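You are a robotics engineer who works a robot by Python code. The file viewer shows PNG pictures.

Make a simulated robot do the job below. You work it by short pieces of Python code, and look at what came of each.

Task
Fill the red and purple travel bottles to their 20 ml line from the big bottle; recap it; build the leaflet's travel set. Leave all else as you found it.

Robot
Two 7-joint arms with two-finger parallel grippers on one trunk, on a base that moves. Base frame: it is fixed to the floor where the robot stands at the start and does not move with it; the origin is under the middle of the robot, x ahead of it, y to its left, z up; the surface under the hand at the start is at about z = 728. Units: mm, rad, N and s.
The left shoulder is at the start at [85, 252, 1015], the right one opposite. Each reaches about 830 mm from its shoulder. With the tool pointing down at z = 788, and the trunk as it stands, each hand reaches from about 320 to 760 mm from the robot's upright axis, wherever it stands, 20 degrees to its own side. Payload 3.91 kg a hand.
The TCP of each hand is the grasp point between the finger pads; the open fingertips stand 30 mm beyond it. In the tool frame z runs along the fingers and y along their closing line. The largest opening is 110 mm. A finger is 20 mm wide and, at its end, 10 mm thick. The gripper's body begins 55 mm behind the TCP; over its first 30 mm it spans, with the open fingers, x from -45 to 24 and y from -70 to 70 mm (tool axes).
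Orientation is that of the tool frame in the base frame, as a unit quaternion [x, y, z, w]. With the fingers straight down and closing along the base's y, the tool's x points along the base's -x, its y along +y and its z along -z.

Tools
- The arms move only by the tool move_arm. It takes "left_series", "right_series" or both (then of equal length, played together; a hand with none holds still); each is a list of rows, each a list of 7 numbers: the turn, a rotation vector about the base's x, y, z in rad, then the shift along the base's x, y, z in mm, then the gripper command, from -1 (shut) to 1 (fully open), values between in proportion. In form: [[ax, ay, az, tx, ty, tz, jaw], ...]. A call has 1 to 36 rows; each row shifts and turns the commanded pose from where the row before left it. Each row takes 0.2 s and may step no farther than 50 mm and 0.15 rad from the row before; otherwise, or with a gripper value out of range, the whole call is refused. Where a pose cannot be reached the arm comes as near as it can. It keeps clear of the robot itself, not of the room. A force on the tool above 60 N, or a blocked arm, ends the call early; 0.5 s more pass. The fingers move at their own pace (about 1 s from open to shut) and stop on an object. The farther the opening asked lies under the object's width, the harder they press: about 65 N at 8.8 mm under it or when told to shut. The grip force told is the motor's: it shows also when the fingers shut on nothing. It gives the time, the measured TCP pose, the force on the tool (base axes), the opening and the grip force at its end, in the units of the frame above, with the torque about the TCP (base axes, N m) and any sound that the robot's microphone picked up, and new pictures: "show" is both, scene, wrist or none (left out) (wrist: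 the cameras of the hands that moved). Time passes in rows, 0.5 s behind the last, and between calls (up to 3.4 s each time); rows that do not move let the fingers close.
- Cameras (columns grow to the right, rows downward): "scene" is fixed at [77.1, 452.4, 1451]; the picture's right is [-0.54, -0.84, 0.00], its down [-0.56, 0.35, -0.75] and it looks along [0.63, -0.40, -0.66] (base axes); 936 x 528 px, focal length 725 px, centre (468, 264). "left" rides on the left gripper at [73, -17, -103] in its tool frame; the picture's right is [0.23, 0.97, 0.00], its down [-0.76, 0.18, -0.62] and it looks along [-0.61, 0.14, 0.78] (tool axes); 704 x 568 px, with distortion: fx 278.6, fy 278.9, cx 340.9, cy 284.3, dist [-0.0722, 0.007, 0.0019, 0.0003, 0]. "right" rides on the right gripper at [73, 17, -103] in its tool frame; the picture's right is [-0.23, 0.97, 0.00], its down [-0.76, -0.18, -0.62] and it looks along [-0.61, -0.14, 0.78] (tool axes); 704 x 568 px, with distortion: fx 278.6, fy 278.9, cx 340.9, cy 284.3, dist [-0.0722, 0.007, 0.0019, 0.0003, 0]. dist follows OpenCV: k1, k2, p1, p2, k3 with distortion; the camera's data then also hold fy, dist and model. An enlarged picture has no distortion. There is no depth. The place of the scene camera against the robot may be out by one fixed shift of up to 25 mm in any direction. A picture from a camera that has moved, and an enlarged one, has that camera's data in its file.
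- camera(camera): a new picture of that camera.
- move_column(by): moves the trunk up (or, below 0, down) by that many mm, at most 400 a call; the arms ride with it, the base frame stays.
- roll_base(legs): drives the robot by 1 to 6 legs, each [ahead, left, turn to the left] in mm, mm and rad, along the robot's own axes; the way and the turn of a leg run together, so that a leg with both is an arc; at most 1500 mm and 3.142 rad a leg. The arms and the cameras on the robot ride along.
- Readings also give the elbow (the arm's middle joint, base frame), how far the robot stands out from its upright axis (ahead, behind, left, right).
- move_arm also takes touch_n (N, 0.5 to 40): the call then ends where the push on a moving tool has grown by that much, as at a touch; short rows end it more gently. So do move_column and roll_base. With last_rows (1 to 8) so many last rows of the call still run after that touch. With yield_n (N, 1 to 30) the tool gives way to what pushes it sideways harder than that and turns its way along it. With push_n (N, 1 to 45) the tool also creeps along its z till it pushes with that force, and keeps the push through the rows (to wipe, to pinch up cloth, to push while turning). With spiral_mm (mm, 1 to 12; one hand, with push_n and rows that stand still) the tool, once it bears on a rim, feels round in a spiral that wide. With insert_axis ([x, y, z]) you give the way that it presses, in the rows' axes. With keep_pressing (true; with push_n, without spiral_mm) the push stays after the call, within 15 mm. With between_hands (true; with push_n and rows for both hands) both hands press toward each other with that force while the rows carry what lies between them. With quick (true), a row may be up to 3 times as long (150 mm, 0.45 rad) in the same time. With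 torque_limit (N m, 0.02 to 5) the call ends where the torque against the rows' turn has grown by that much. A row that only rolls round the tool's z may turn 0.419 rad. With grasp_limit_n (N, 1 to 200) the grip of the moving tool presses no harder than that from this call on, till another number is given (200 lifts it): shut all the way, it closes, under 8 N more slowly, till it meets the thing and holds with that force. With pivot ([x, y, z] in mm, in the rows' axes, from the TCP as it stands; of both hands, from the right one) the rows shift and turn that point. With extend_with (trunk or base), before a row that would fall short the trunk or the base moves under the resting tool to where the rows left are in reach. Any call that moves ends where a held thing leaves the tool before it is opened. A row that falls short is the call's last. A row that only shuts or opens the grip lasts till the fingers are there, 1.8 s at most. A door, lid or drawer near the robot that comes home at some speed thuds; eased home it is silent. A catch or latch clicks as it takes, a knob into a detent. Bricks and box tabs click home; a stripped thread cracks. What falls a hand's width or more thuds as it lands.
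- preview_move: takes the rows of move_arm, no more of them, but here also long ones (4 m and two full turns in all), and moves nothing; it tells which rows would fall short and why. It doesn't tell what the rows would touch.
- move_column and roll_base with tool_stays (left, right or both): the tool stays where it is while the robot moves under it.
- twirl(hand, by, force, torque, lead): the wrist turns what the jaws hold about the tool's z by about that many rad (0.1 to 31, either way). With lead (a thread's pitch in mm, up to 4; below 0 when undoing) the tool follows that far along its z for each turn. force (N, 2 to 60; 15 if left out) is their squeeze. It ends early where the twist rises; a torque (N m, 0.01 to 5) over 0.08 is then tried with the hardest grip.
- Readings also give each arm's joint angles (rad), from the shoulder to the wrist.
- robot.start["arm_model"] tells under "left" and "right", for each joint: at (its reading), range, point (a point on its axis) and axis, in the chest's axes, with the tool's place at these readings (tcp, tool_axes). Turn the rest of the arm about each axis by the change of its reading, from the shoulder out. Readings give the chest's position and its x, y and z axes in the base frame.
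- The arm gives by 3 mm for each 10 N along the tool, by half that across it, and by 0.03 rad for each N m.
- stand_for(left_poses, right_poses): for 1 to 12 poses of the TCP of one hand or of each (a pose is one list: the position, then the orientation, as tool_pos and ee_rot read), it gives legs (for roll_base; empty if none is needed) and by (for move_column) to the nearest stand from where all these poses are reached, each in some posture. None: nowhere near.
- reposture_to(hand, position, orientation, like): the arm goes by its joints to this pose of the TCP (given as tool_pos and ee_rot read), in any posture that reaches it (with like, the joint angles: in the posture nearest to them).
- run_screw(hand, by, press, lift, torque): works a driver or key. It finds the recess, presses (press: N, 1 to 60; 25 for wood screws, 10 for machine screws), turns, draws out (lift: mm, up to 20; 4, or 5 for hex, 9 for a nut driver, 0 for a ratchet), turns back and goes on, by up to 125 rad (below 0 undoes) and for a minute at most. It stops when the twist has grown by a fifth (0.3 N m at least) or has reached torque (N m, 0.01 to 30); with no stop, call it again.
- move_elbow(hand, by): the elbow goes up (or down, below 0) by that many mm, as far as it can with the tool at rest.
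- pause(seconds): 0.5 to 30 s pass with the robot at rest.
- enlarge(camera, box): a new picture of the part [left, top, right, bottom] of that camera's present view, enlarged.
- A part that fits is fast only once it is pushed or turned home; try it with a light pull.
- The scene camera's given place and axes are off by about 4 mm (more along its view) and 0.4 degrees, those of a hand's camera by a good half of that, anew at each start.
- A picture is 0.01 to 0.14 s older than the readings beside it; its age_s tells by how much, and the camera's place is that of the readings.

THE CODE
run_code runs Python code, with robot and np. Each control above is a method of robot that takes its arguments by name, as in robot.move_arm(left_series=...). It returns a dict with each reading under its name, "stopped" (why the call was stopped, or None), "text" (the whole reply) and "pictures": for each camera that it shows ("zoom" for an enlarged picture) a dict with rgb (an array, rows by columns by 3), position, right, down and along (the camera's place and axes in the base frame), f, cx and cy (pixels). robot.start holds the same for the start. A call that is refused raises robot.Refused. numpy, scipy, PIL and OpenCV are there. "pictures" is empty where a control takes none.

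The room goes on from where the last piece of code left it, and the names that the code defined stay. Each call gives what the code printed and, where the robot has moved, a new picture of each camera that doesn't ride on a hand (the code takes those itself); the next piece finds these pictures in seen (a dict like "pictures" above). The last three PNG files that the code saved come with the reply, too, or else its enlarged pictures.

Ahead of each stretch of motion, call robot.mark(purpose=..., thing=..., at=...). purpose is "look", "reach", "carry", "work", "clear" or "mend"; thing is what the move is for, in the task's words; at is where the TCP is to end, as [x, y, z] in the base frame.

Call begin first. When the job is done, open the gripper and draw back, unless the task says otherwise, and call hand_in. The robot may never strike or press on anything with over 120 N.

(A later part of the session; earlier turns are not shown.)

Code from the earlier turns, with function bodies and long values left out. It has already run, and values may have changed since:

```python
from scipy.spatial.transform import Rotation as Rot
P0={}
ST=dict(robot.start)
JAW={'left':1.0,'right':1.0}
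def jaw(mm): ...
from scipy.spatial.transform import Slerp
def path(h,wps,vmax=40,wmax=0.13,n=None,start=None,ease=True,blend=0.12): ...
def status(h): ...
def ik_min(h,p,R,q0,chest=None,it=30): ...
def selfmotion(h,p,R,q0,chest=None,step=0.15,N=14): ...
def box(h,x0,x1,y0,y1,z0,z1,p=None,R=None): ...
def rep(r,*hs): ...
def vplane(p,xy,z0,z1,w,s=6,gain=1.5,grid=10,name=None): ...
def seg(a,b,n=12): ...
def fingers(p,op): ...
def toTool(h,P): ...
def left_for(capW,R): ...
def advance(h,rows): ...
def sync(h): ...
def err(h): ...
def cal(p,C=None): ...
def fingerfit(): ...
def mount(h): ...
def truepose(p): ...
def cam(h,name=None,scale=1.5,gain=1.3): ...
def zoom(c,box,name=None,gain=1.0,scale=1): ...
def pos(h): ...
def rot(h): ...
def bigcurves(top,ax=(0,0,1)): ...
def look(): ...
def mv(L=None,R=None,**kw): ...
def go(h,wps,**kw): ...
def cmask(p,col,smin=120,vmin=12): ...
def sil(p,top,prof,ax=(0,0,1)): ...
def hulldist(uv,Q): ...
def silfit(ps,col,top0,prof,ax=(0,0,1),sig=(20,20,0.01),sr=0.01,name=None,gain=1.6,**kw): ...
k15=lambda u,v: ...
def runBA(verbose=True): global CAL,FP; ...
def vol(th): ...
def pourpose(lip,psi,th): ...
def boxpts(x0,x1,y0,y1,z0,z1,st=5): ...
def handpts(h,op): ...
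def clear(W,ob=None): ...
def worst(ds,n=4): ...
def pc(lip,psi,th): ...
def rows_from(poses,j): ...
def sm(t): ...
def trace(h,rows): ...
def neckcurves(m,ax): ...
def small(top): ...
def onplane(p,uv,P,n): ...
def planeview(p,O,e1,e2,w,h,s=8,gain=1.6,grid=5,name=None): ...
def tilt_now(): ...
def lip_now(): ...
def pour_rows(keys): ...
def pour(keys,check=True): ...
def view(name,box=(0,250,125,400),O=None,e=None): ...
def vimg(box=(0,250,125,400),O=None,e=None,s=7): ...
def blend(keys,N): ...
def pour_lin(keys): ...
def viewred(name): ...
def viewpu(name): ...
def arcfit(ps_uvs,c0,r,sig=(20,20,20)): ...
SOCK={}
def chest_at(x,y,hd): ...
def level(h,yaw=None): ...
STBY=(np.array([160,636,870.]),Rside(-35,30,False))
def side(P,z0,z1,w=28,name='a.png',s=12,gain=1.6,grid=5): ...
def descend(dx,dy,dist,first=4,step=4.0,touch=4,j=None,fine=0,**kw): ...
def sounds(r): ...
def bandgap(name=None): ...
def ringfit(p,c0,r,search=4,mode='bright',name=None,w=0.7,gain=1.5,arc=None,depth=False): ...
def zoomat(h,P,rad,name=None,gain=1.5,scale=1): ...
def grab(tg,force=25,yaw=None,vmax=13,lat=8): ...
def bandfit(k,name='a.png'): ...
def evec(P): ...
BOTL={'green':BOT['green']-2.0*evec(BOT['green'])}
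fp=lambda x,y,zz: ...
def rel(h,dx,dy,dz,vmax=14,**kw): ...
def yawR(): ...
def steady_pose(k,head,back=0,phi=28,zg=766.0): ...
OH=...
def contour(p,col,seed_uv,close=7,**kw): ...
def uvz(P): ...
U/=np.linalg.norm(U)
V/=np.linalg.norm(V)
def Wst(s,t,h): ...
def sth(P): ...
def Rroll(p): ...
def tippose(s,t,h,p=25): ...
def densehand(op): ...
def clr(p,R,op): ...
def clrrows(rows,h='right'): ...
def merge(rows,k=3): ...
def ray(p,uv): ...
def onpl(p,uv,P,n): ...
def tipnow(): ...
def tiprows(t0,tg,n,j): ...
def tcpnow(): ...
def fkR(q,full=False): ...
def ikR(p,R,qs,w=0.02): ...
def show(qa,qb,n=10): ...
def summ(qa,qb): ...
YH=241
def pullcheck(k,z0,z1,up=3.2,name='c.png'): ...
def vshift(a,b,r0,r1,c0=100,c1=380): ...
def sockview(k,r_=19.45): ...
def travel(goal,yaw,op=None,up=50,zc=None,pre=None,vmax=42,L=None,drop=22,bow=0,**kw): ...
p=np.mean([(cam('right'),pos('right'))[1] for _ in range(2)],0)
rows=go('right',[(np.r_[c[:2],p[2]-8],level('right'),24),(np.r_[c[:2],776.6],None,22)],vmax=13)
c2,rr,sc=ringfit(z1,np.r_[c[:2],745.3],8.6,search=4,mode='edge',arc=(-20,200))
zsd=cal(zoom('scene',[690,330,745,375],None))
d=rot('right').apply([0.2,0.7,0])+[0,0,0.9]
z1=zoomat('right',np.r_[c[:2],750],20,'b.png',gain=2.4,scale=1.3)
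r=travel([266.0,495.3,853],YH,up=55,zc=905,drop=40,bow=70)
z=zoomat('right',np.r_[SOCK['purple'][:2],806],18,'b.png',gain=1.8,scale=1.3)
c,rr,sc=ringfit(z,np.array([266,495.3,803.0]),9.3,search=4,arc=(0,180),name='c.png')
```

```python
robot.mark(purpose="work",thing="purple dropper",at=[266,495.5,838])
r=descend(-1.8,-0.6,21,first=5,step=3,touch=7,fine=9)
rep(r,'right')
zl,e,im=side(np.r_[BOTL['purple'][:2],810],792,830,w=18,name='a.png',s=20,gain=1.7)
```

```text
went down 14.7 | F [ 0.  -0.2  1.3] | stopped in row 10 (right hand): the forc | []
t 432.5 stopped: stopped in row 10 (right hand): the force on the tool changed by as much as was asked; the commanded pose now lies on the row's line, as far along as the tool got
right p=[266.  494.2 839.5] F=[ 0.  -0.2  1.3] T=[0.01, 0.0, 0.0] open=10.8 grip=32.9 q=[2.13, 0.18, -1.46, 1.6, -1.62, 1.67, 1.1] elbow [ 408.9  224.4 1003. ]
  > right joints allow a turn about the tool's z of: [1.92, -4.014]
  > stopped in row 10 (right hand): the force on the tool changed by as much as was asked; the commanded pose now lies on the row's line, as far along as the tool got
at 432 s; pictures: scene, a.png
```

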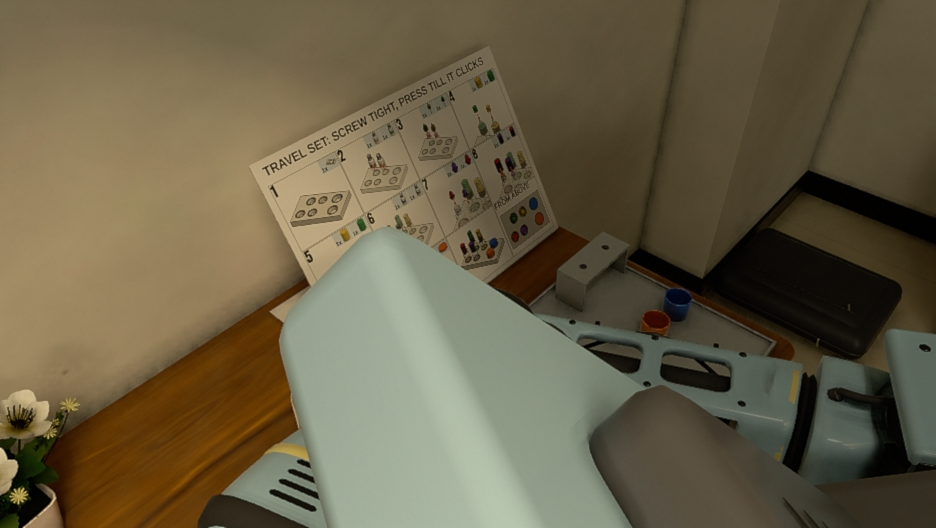

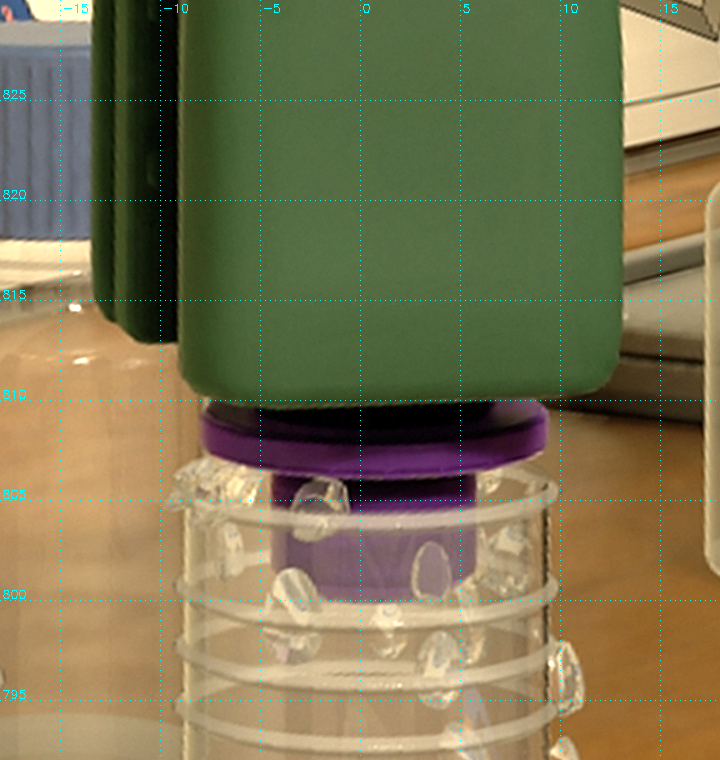

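```python
r=mv(R=[[0,0,0,0,0,-1.5,-1.]]*8,touch_n=18); rep(r,'right')
zl,e,im=side(np.r_[BOTL['purple'][:2],810],792,830,w=18,name='a.png',s=20,gain=1.7)
```

```text
t 434.7 stopped: stopped in row 8 (right hand): the force on the tool changed by as much as was asked; the commanded pose now lies on the row's line, as far along as the tool got
right p=[263.7 495.9 837.8] F=[ 0.8 -0.3  2.3] T=[0.0, -0.03, -0.01] open=10.8 grip=32.9 q=[2.12, 0.18, -1.47, 1.6, -1.62, 1.67, 1.1] elbow [412.1 224.4 999.5]
  > right joints allow a turn about the tool's z of: [1.92, -4.014]
  > heard: snap
  > stopped in row 8 (right hand): the force on the tool changed by as much as was asked; the commanded pose now lies on the row's line, as far along as the tool got
at 435 s; pictures: scene, a.png
```

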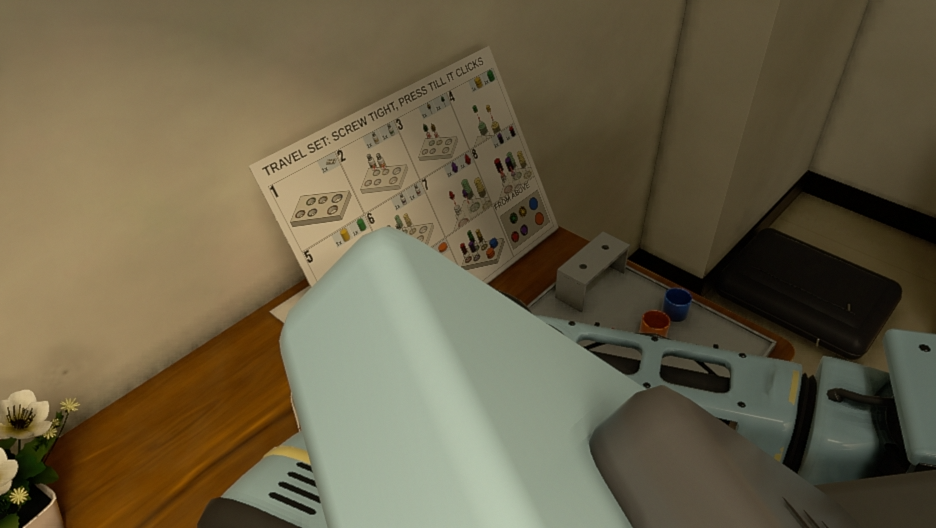

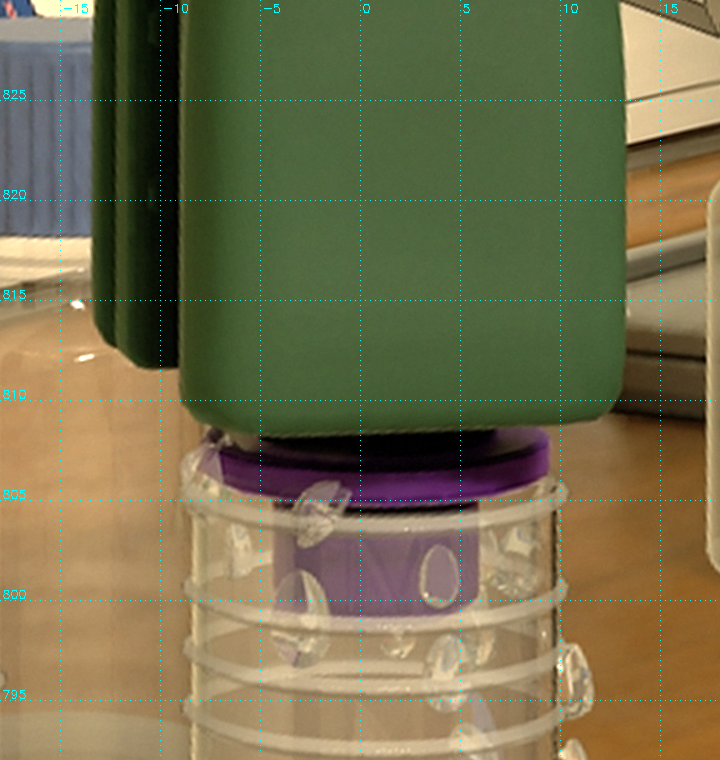

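```python
a,b=pullcheck('purple',755,820,up=3.8)
sh=vshift(a,b,520,770,120,380); print(sh)
if sh[1]>1.2:
    robot.mark(purpose="clear",thing="purple dropper",at=[265,495.5,838])
    r=mv(R=[[0,0,0,0,0,-sh[1]-0.1,-1.],[0]*6+[jaw(26)]])
    g=np.array(P0['dr_red'])+[1,-0.5,0]
    robot.mark(purpose="reach",thing="red dropper",at=[float(g[0]),float(g[1]),777])
    r=travel(g+[0,0,42],215,op=26,up=45,zc=897,drop=40,bow=30)
    rep(r,'right')
    z1=zoomat('right',g-[0,0,10],22,'b.png',gain=2.0,scale=1.3)
    c,rr,sc=ringfit(z1,np.r_[g[:2],745.3],8.6,search=5,mode='edge',arc=(-20,200),name='a.png',gain=2.0); print(c,rr,sc,toTool('right',c))
```

```text
pull right p=[266.6 493.  842.4] F=[0.2 0.6 0.5] T=[0.1, -0.01, -0.02] open=10.8 grip=33.3 q=[2.13, 0.18, -1.46, 1.61, -1.62, 1.67, 1.1] []
(np.float64(10.365189743589744), 4.0)
t 440.7 stopped: None
right p=[538.1 -69.1 801.2] F=[-1.1  0.8  0.4] T=[0.0, -0.03, 0.01] open=25.9 grip=0.1 q=[1.99, 1.9, -1.52, 1.97, -1.56, 1.43, 0.2] elbow [ 310.3 -272.3 1034.8]
  > right joints allow a turn about the tool's z of: [2.793, -3.142]
[538.9 -69.5 745.3] 8.71 6.5 [ 0.7  0.8 55.9]
at 441 s; pictures: scene, c.png, b.png, a.png
```

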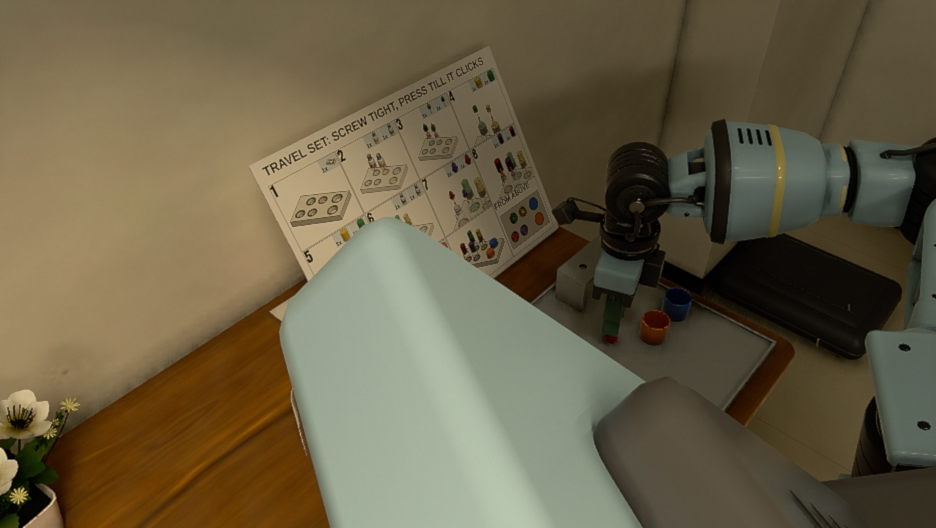

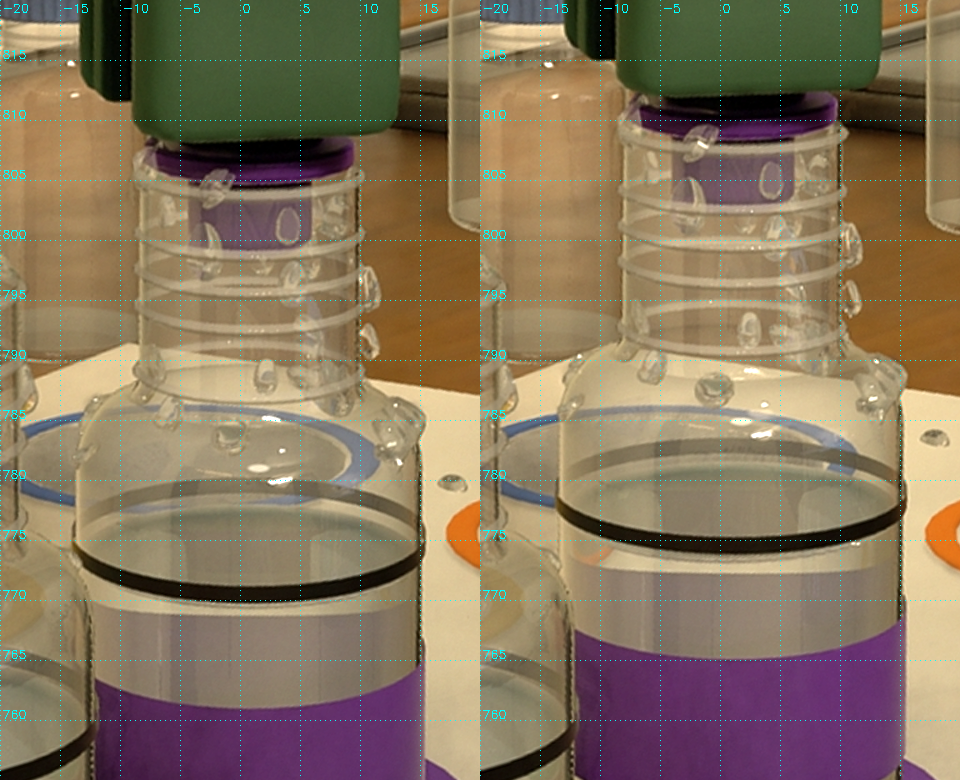

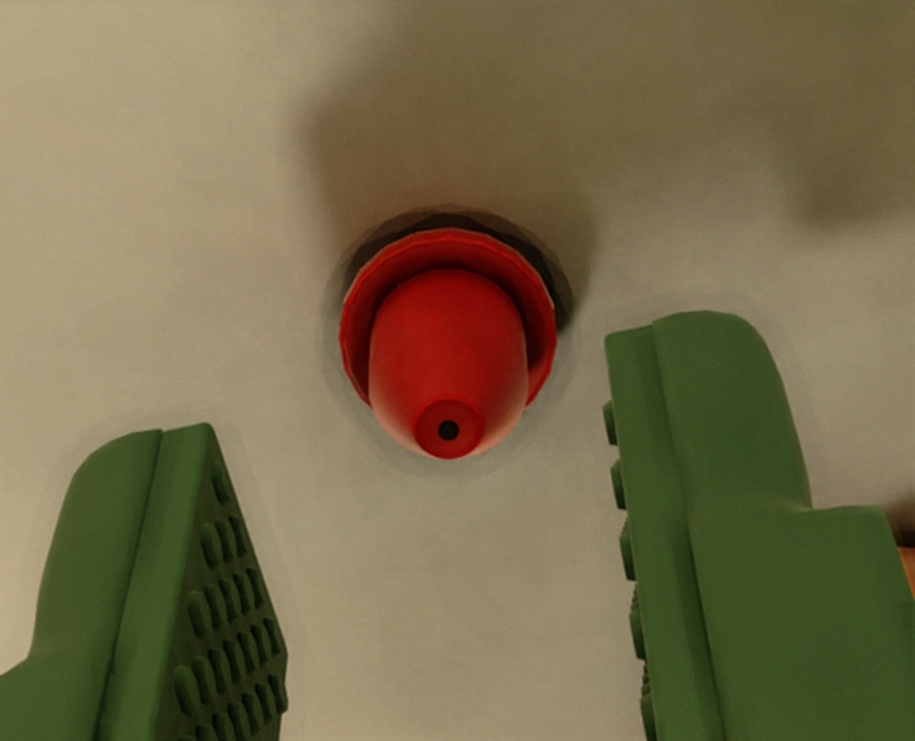

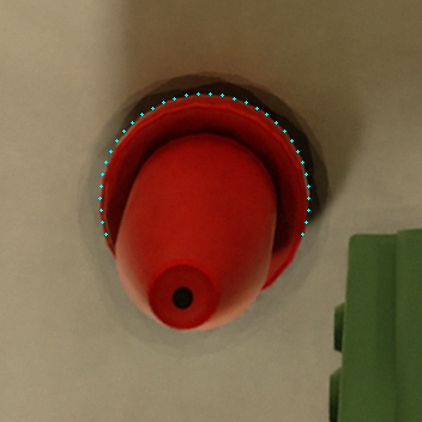

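```python
p=pos('right')
rows=go('right',[(np.r_[c[:2],p[2]-8],level('right'),23),(np.r_[c[:2],p[2]-24.5],None,22)],vmax=13)
r=mv(R=rows+[[0]*6+[rows[-1][6]],[0]*6+[-1.0]],grasp_limit_n=30); print(status('right'))
assert 9<ST['right_opening']<13
robot.mark(purpose="carry",thing="red dropper",at=[251,542.5,838])
r=travel([250.8,542.5,853],YH,up=55,zc=910,drop=42,bow=30)
rep(r,'right')
zl,e,im=side(np.r_[BOTL['red'][:2],810],792,830,w=18,name='a.png',s=20,gain=1.7)
z=zoomat('right',np.r_[SOCK['red'][:2],806],18,'b.png',gain=1.8,scale=1.3)
```

```text
right p=[538.2 -71.5 776. ] F=[0.  0.  0.1] T=[0.0, 0.0, -0.02] open=10.6 grip=25.7 q=[1.97, 1.89, -1.56, 1.96, -1.58, 1.37, 0.21]
t 447.5 stopped: None
right p=[251.9 542.2 855.4] F=[-1.   0.6 -0.5] T=[0.02, 0.0, 0.01] open=10.5 grip=33.5 q=[2.17, 0.03, -1.47, 1.38, -1.59, 1.66, 1.03] elbow [ 377.   260.8 1019.4]
  > right joints allow a turn about the tool's z of: [1.92, -4.014]
at 447 s; pictures: scene, a.png, b.png
```

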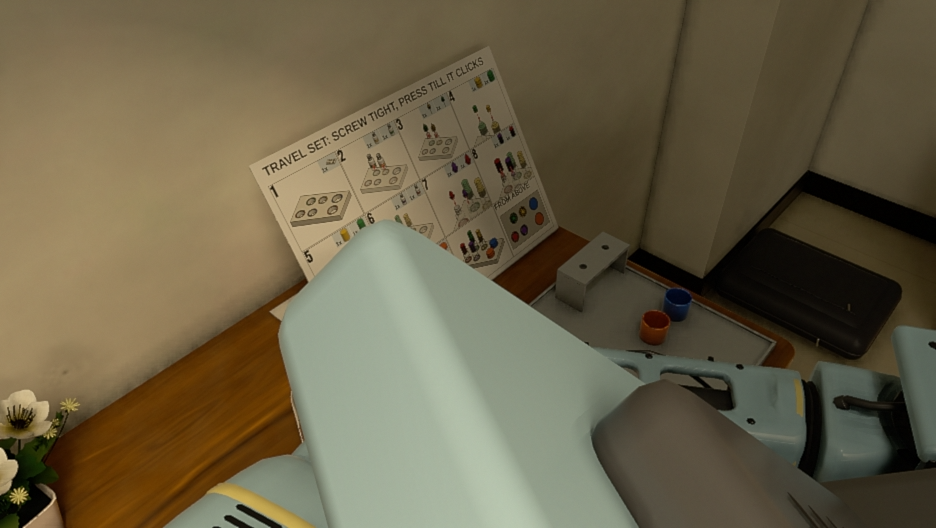

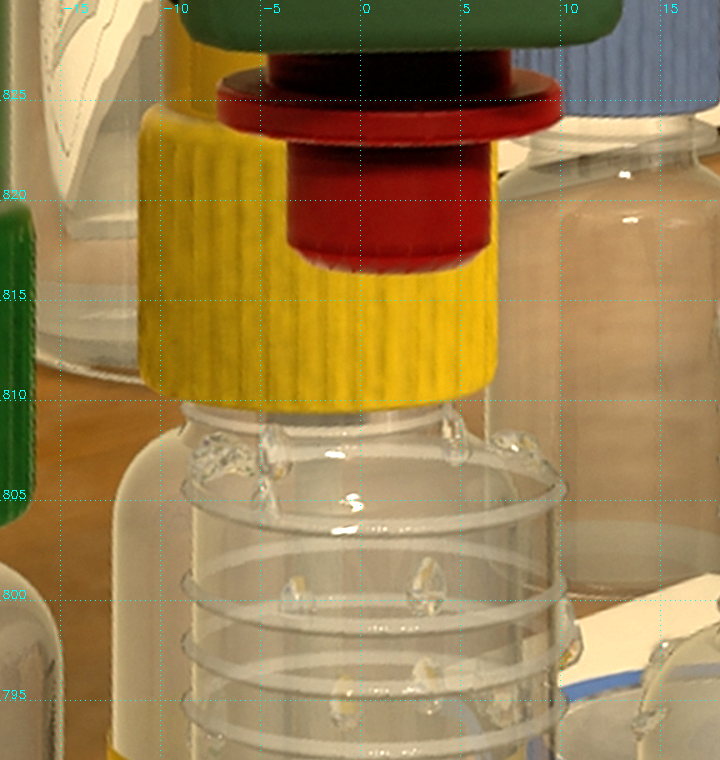

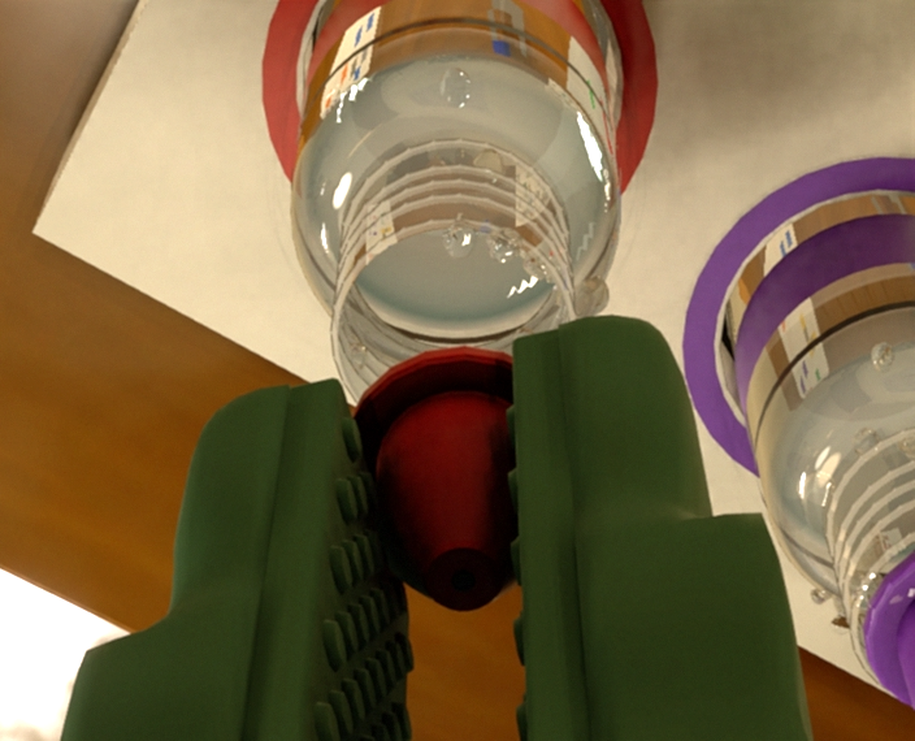

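```python
robot.mark(purpose="work",thing="red dropper",at=[251.5,542.5,837])
r=descend(0.75,-0.2,32,first=5,step=3.5,touch=18,fine=16.5)
rep(r,'right')
zl,e,im=side(np.r_[BOTL['red'][:2],810],792,830,w=18,name='a.png',s=20,gain=1.7)
```

```text
went down 15.8 | F [ 0.4 -0.6  4.2] | stopped in row 13 (right hand): the forc | ['heard: snap']
t 450.6 stopped: stopped in row 13 (right hand): the force on the tool changed by as much as was asked; the commanded pose now lies on the row's line, as far along as the tool got
right p=[252.  545.4 839.6] F=[ 0.4 -0.6  4.2] T=[0.02, -0.01, 0.01] open=10.6 grip=32.5 q=[2.14, 0.02, -1.49, 1.36, -1.62, 1.64, 1.02] elbow [ 378.3  263.9 1008.9]
  > right joints allow a turn about the tool's z of: [1.92, -4.014]
  > heard: snap
  > stopped in row 13 (right hand): the force on the tool changed by as much as was asked; the commanded pose now lies on the row's line, as far along as the tool got
at 451 s; pictures: scene, a.png
```

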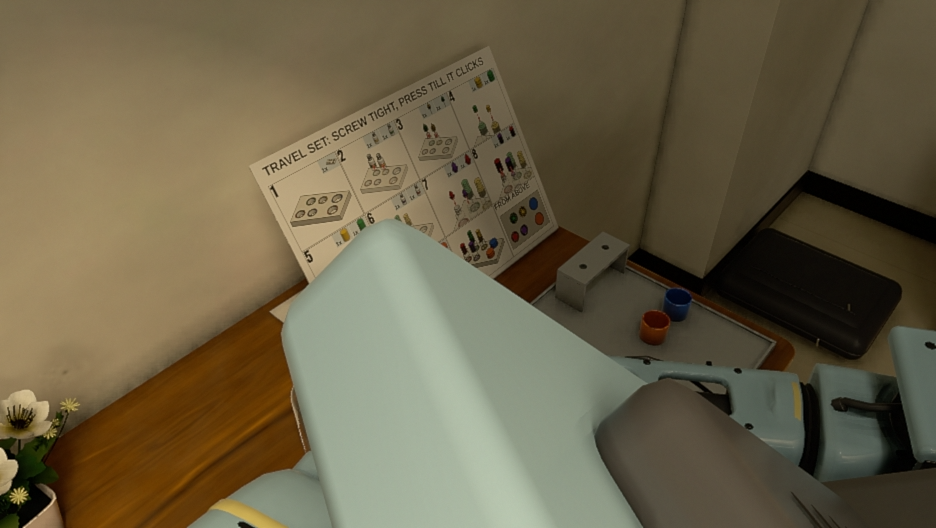

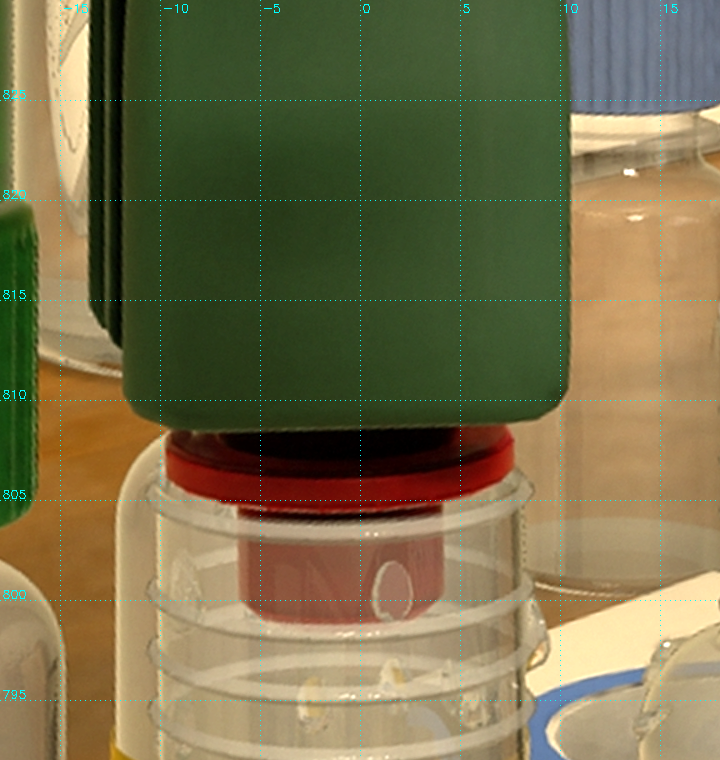

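```python
a,b=pullcheck('red',755,820,up=4.0)
sh=vshift(a,b,520,770,110,370); print(sh)
print(OH, STBY)
OH2={}
for k,top,r_ in (('green',839,11.2),('yellow',839,11.2),('purple',823,6.2),('red',823,6.2)):
    c_=BOTL[k][:2]; OH2[k+'_top']=(np.r_[c_,top],r_); OH2[k+'_neck']=(np.r_[c_,810 if top>830 else 807],12.6 if top>830 else 9.7); OH2[k+'_body']=(np.r_[c_,786],14.5)
HC=np.array([299.,479.]); 
def holder_clear(W):
    # holder: about 190 x 120 box, top 751; table top 730
    u=(W[:,:2]-HC)@U[:2]; v=(W[:,:2]-HC)@V[:2]
    e=np.stack([np.abs(u)-105,np.abs(v)-68,W[:,2]-751],1); return float(np.where((e>0).any(1),np.linalg.norm(np.maximum(e,0),axis=1),e.max(1)).min()), float(W[:,2].min()-730)
for k,hd in (('purple',12),('purple',5),('purple',0),('red',-35),('red',-20)):
    p1,R1=steady_pose(k,hd,36); p2,_=steady_pose(k,hd,0)
    rowsL=go('left',[(p1-25*R1.apply([0,0,1])+[0,0,8],R1,40),(p1,R1,38),(p2,R1,36)],vmax=30)
    T=trace('left',rowsL); ops=[70]+[(q[6]+1)*55 for q in rowsL]
    Ws=[p+R.apply(handpts('left',o)) for (p,R),o in zip(T,ops)]
    print(k,hd,worst([clear(W,OH2) for W in Ws],4),np.min([holder_clear(W) for W in Ws],0).round(1),robot.preview_move(left_series=rowsL)['text'][:150])
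```

```text
pull right p=[252.2 543.8 842.5] F=[ 0.4 -0.2 -1.2] T=[0.01, 0.01, 0.01] open=10.6 grip=32.3 q=[2.15, 0.02, -1.48, 1.36, -1.61, 1.64, 1.02] []
(np.float64(5.455261538461539), 3.75)
{'green': (array([315.7, 537.4, 785. ]), 14.5), 'greenP': (array([315.7, 537.4, 824. ]), 12.6), 'yellow': (array([330.1, 489. , 785. ]), 14.5), 'yellowN': (array([330.1, 489. , 805. ]), 9.8), 'holder': (array([300., 480., 751.]), 105), 'table': (array([450., 400., 730.]), 330), 'yellowP': (array([330. , 489.3, 824. ]), 12.6)} (array([160., 636., 870.]), Rotation.from_matrix(array([[-0.4,  0.6,  0.7],
                            [ 0.3,  0.8, -0.5],
                            [-0.9, -0. , -0.5]])))
purple 12 [('red_body', 3.1), ('purple_body', 3.5), ('red_neck', 7.9), ('purple_neck', 8.3)] [3.4 7.3] left hand would fall short: row 6, 7 (row 6: joint 4 at its end (1 is at the shoulder); short by 17.0 mm and 0.122 rad; another posture of the arm rea
purple 5 [('red_body', 0.5), ('purple_body', 3.5), ('red_neck', 5.3), ('purple_neck', 8.3)] [3.4 7.3] every row is in reach
purple 0 [('red_body', -0.7), ('purple_body', 3.5), ('red_neck', 4.1), ('red_top', 7.6)] [3.4 7.3] every row is in reach
red -35 [('red_body', 3.5), ('red_neck', 8.3), ('red_top', 11.8), ('purple_body', 14.8)] [3.4 7.3] every row is in reach
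red -20 [('red_body', 3.5), ('purple_body', 8.3), ('red_neck', 8.3), ('red_top', 11.8)] [3.4 7.3] every row is in reach
at 451 s; pictures: scene, c.png
```

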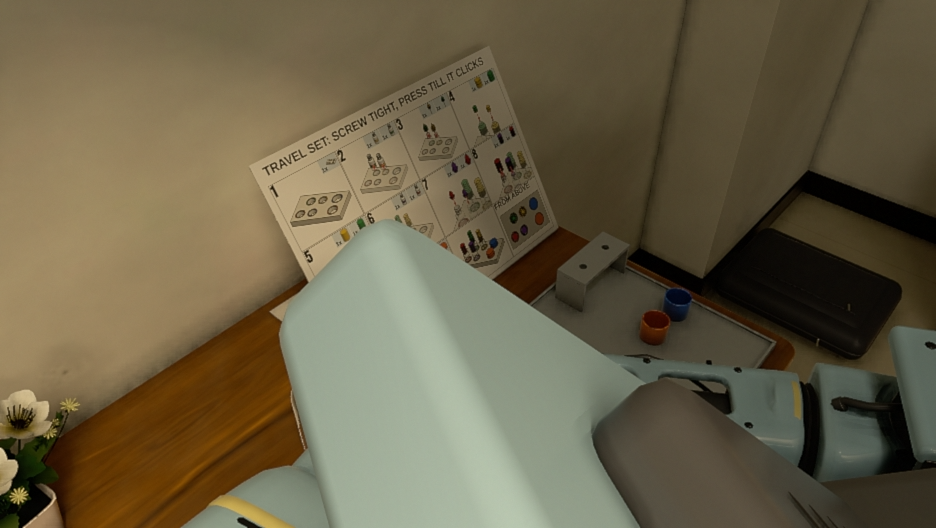

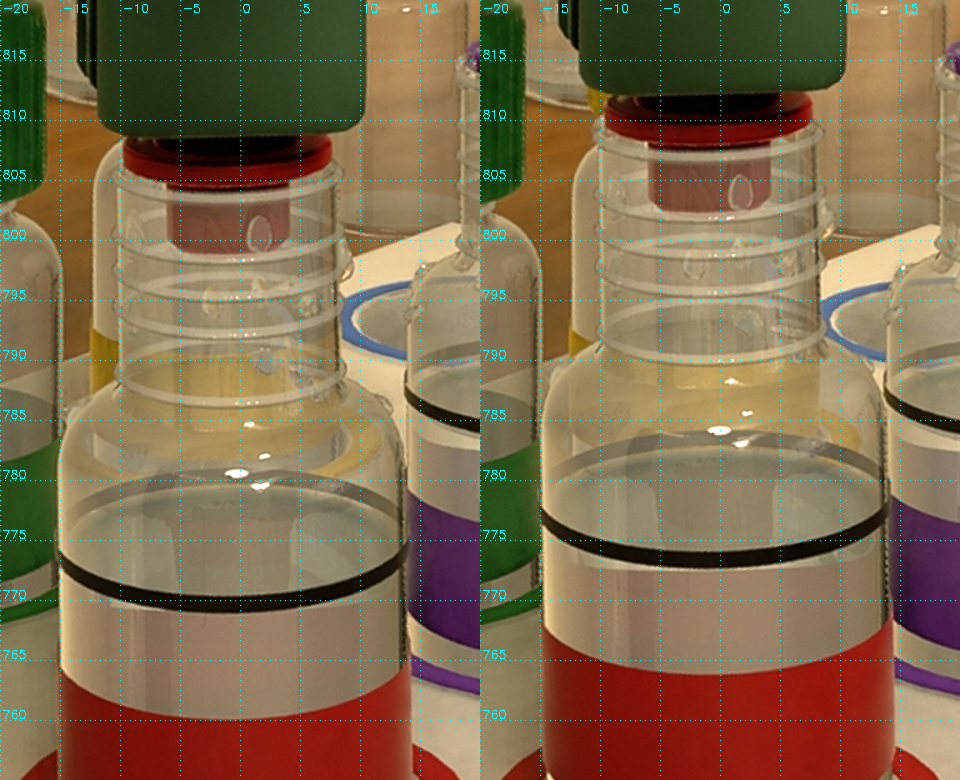

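```python
def leftplan(k,hd,back,vias,op=36,verbose=True):
    p1,R1=steady_pose(k,hd,back); p2,_=steady_pose(k,hd,0)
    Rs_=Slerp([0,1],Rot.from_quat([rot('left').as_quat(),R1.as_quat()]))
    zt=R1.apply([0,0,1]); hv=np.array([zt[0],zt[1],0]); hv/=np.linalg.norm(hv); lv=np.array([-hv[1],hv[0],0])
    wps=[(p1-b*hv+l*lv+[0,0,u],Rs_(f),o) for b,l,u,f,o in vias]+[(p1,R1,op)]
    rowsA=go('left',wps,vmax=28); rowsB=path('left',[(p2,R1,op)],start=(p1,R1,jaw(op)),vmax=12)
    T=trace('left',rowsA+rowsB); ops=[(JAW['left']+1)*55]+[(q[6]+1)*55 for q in rowsA+rowsB]
    Ws=[p+R.apply(handpts('left',o)) for (p,R),o in zip(T,ops)]; n=len(rowsA)+1
    t=robot.preview_move(left_series=rowsA+rowsB)['text']
    if verbose: print(k,hd,back,vias,len(rowsA),worst([clear(W,OH2) for W in Ws[:n]],2),worst([clear(W,OH2) for W in Ws[n:]],2),np.min([holder_clear(W) for W in Ws],0).round(1),t[:130])
    return rowsA,'every row' in t
for hd in (12,10):
    for back,vias in ((34,[(10,45,25,0.75,42)]),(34,[(8,40,40,0.8,42),(4,5,18,1,38)]),(30,[(10,45,45,0.8,42),(5,3,22,1,36)]),(40,[(6,45,25,0.8,40)])):
        leftplan('purple',hd,back,vias)
```

```text
purple 12 34 [(10, 45, 25, 0.75, 42)] 9 [('red_neck', 9.2), ('red_body', 9.2)] [('red_body', 3.1), ('purple_body', 3.5)] [3.4 7.3] every row is in reach
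purple 12 34 [(8, 40, 40, 0.8, 42), (4, 5, 18, 1, 38)] 9 [('red_body', 11.8), ('purple_body', 12.6)] [('red_body', 3.1), ('purple_body', 3.5)] [3.4 7.3] every row is in reach
purple 12 30 [(10, 45, 45, 0.8, 42), (5, 3, 22, 1, 36)] 10 [('red_body', 9.7), ('purple_body', 9.9)] [('red_body', 3.1), ('purple_body', 3.5)] [3.4 7.3] every row is in reach
purple 12 40 [(6, 45, 25, 0.8, 40)] 9 [('red_neck', 12.8), ('red_body', 13.7)] [('red_body', 3.1), ('purple_body', 3.5)] [3.4 7.3] every row is in reach
purple 10 34 [(10, 45, 25, 0.75, 42)] 8 [('red_body', 7.5), ('red_neck', 7.9)] [('red_body', 2.3), ('purple_body', 3.5)] [3.4 7.3] every row is in reach
purple 10 34 [(8, 40, 40, 0.8, 42), (4, 5, 18, 1, 38)] 9 [('red_body', 10.7), ('red_neck', 12.4)] [('red_body', 2.3), ('purple_body', 3.5)] [3.4 7.3] every row is in reach
purple 10 30 [(10, 45, 45, 0.8, 42), (5, 3, 22, 1, 36)] 9 [('red_body', 8.7), ('purple_body', 9.9)] [('red_body', 2.3), ('purple_body', 3.5)] [3.4 7.3] every row is in reach
purple 10 40 [(6, 45, 25, 0.8, 40)] 9 [('red_neck', 10.9), ('red_body', 12.3)] [('red_body', 2.3), ('purple_body', 3.5)] [3.4 7.3] every row is in reach
at 451 s; pictures: scene
```

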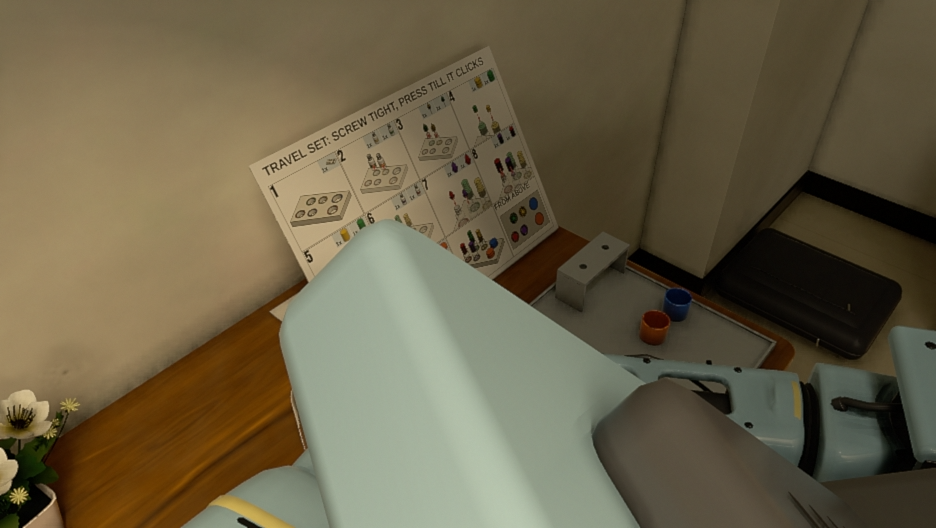

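```python
robot.mark(purpose="clear",thing="red dropper",at=[252,544,839])
r=mv(R=[[0,0,0,0,0,-sh[1]-0.1,-1.],[0]*6+[jaw(28)]])
rowsL,ok=leftplan('purple',12,40,[(6,45,25,0.8,40)]); assert ok
L=[[0]*6+[JAW['left']]]*6+rowsL
g=np.array(P0['cap_pu'])+[1,-0.5,0]
robot.mark(purpose="reach",thing="purple screw cap",at=[float(g[0]),float(g[1]),785])
r=travel(g+[0,0,42],222,op=38,up=50,zc=900,drop=40,bow=30,L=L)
rep(r,'right','left')
z1=zoomat('right',g-[0,0,8],28,'b.png',gain=2.0,scale=1.2)
c,rr,sc=ringfit(z1,g-[0,0,1],12.6,search=5,mode='edge',name='c.png',gain=2.0); print(c,rr,sc,toTool('right',c))
zl,e,im=side(BOTL['purple'],745,828,w=40,name='a.png',s=10,gain=1.5); print(e,toTool('left',np.r_[BOTL['purple'][:2],766]))
```

```text
purple 12 40 [(6, 45, 25, 0.8, 40)] 9 [('red_neck', 12.8), ('red_body', 13.7)] [('red_body', 3.1), ('purple_body', 3.5)] [3.4 7.3] every row is in reach
t 456.3 stopped: None
right p=[466.7  40.6 815.5] F=[-0.3  0.4 -0.8] T=[0.02, -0.02, 0.0] open=37.6 grip=0.0 q=[1.98, 1.75, -1.44, 2.28, -1.58, 1.5, 0.54] elbow [ 354.8 -244.1 1026.4]
left p=[212.  486.2 794. ] F=[0.5 0.  0.2] T=[0.01, -0.01, -0.03] open=36.7 grip=0.1 q=[1.2, 0.61, -1.14, 2.42, 0.01, -1.27, 0.91] elbow [-180.3  632.   780.7]
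  > left joints allow a turn about the tool's z of: [5.411, -2.618]
  > right joints allow a turn about the tool's z of: [2.443, -3.491]
[465.5  42.2 771.4] 12.66 5.4 [ 0.1 -1.9 44.1]
[ 0.3 -1.   0. ] [-0.7 -1.8 61. ]
at 456 s; pictures: scene, b.png, c.png, a.png
```

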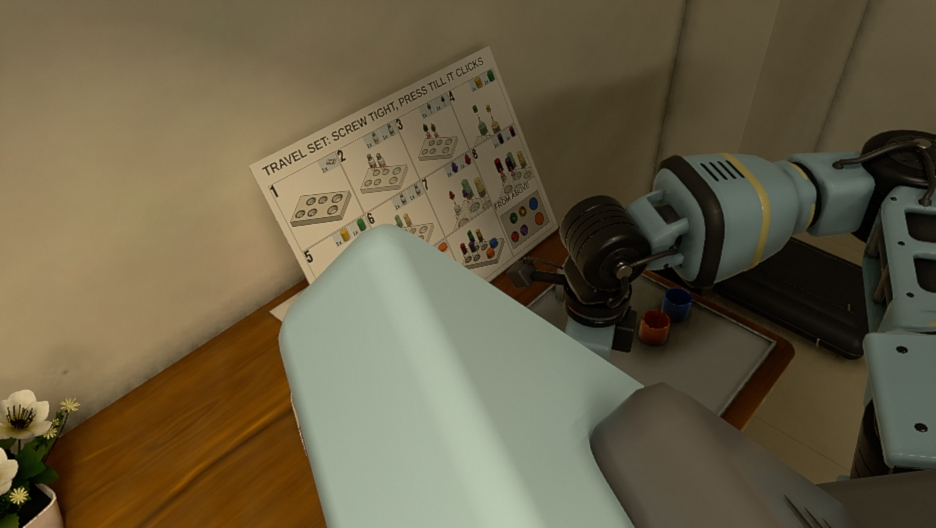

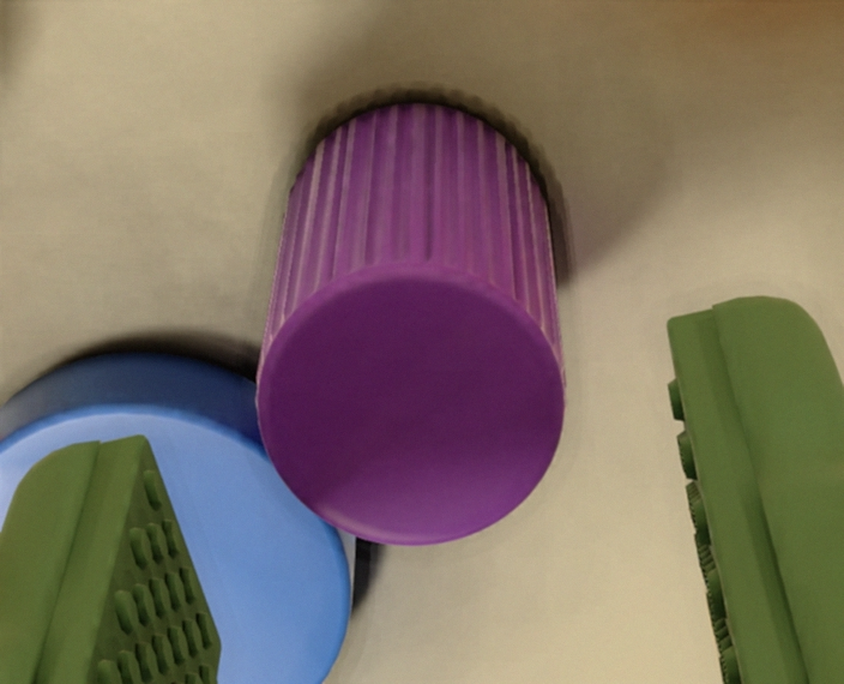

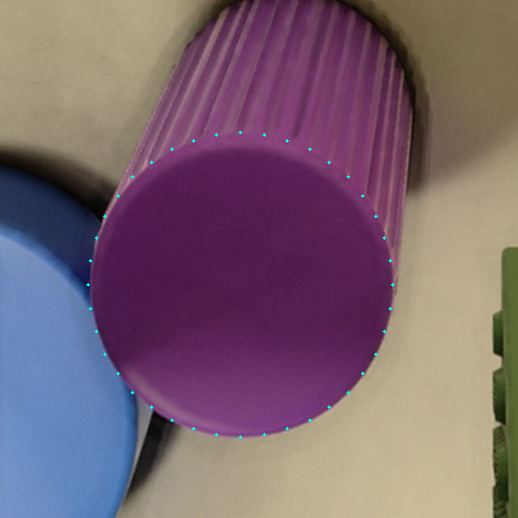

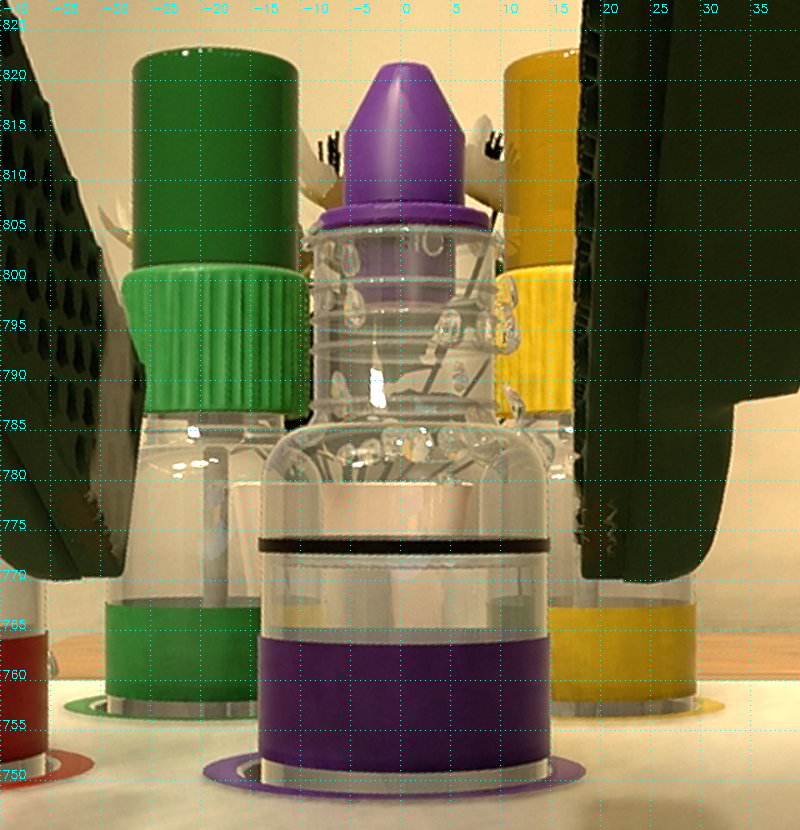

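```python
def leftin(k,hd,de,op=36):
    p2,R1=steady_pose(k,hd,0); p2=p2+de*evec(BOTL[k]); p=pos('left')
    lat=R1.apply([0,1,0])*np.dot(p2-p,R1.apply([0,1,0]))
    return go('left',[(p+lat+(p2-p-lat)*0.3,R1,op),(p2,R1,op)],vmax=10)
L=leftin('purple',12,0.35)
p=pos('right'); tg=np.r_[c[:2],785.5]
rows=go('right',[(np.r_[tg[:2],p[2]-8],level('right')),(tg,None)],vmax=13)
n=max(len(L),len(rows)); rows=rows+[[0]*6+[rows[-1][6]]]*(n-len(rows))+[[0]*6+[-1.0]]; L=L+[[0]*6+[L[-1][6]]]*(len(rows)-len(L))
r=mv(L=L,R=rows,grasp_limit_n=28); rep(r,'right','left')
zl,e,im=side(BOTL['purple'],745,828,w=40,name='a.png',s=10,gain=1.7); print(toTool('left',np.r_[BOTL['purple'][:2],766]))
```

```text
t 459.1 stopped: None
right p=[466.2  43.6 785.7] F=[ 0.4  0.2 -1.5] T=[0.04, 0.04, 0.02] open=24.2 grip=24.8 q=[1.92, 1.73, -1.49, 2.27, -1.64, 1.42, 0.56] elbow [ 356.9 -239.7 1025.5]
left p=[244.9 489.6 777.7] F=[ 0.1 -0.8 -0.4] T=[-0.03, 0.01, 0.03] open=36.7 grip=0.1 q=[1.21, 0.55, -1.15, 2.29, 0.0, -1.21, 0.9] elbow [-164.4  620.9  777.9]
  > left joints allow a turn about the tool's z of: [5.411, -2.443]
  > right joints allow a turn about the tool's z of: [2.443, -3.491]
[ 0.3  1.7 24.3]
at 459 s; pictures: scene, a.png
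```

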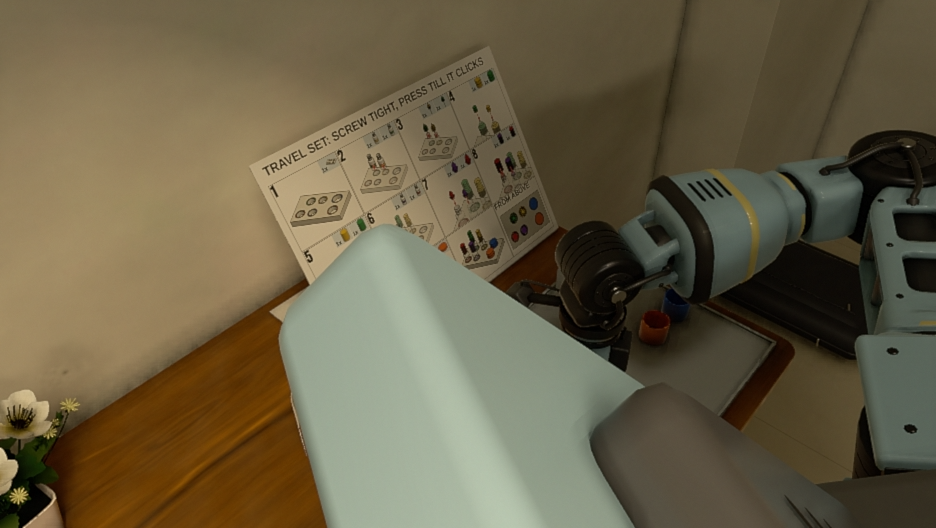

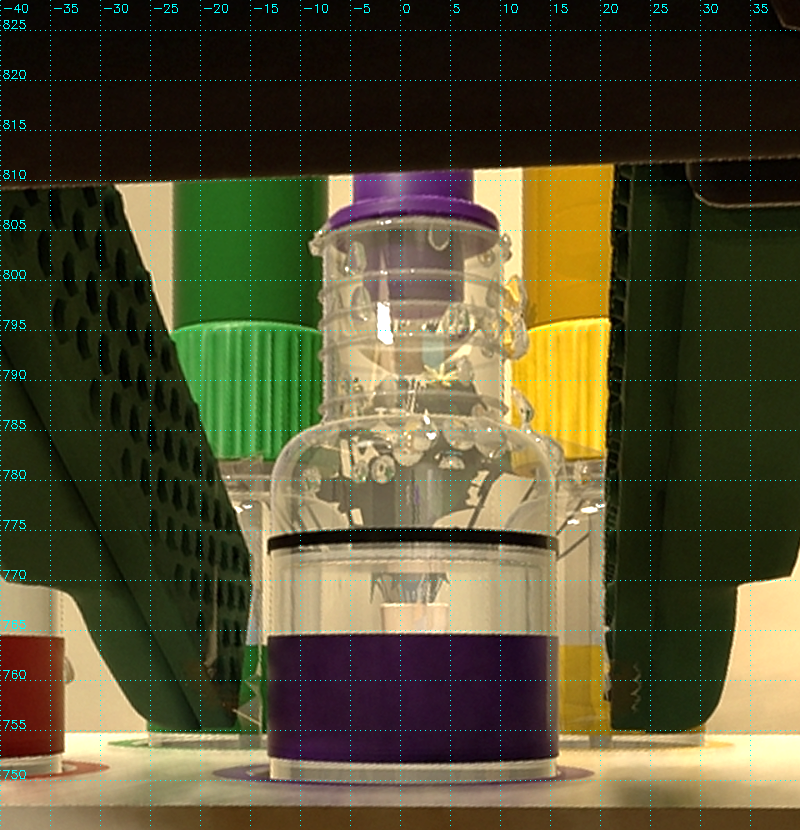

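```python
d=rot('left').apply([0,0.8,0])
L=[[0,0,0]+[float(x) for x in d]+[jaw(34)]]+[[0]*6+[-1.0]]*3
robot.mark(purpose="carry",thing="purple screw cap",at=[266,495,848])
r=travel([265.8,494.8,878],YH,up=75,zc=925,drop=30,bow=30,L=L,grasp_limit_n=33)
rep(r,'right','left')
zl,e,im=side(BOTL['purple'],745,828,w=40,name='a.png',s=10,gain=1.7)
z=zoomat('right',np.r_[SOCK['purple'][:2],812],24,'b.png',gain=2.0,scale=1.3)
for zz in (801.5,803,804.5):
    c,rr,sc=ringfit(z,np.array([266,495.3,zz+1.7]),8.65,search=4,mode='edge',arc=(10,170),name='c.png',gain=2); print(c,rr,sc,z['tR'].inv().apply(c-z['tp']))
```

```text
t 463.2 stopped: None
right p=[266.3 493.8 877.8] F=[ 0.3 -0.2 -0.2] T=[-0.01, 0.0, -0.01] open=23.9 grip=31.6 q=[2.22, 0.18, -1.47, 1.59, -1.53, 1.68, 1.11] elbow [ 411.3  223.6 1032.9]
left p=[243.6 489.8 777.4] F=[0.5 0.9 2.7] T=[0.01, -0.07, 0.02] open=27.2 grip=29.0 q=[1.22, 0.55, -1.16, 2.29, -0.01, -1.21, 0.92] elbow [-164.7  622.2  778.4]
  > left joints allow a turn about the tool's z of: [5.411, -2.443]
  > right joints allow a turn about the tool's z of: [1.92, -4.014]
[265.6 492.4 803.2] 8.36 7.0 [-1.7 -0.1 74.6]
[265.4 492.4 804.7] 8.89 7.1 [-1.8 -0.3 73.1]
[265.9 492.9 806.2] 8.82 7.1 [-1.1 -0.2 71.6]
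at 463 s; pictures: scene, a.png, b.png, c.png
```

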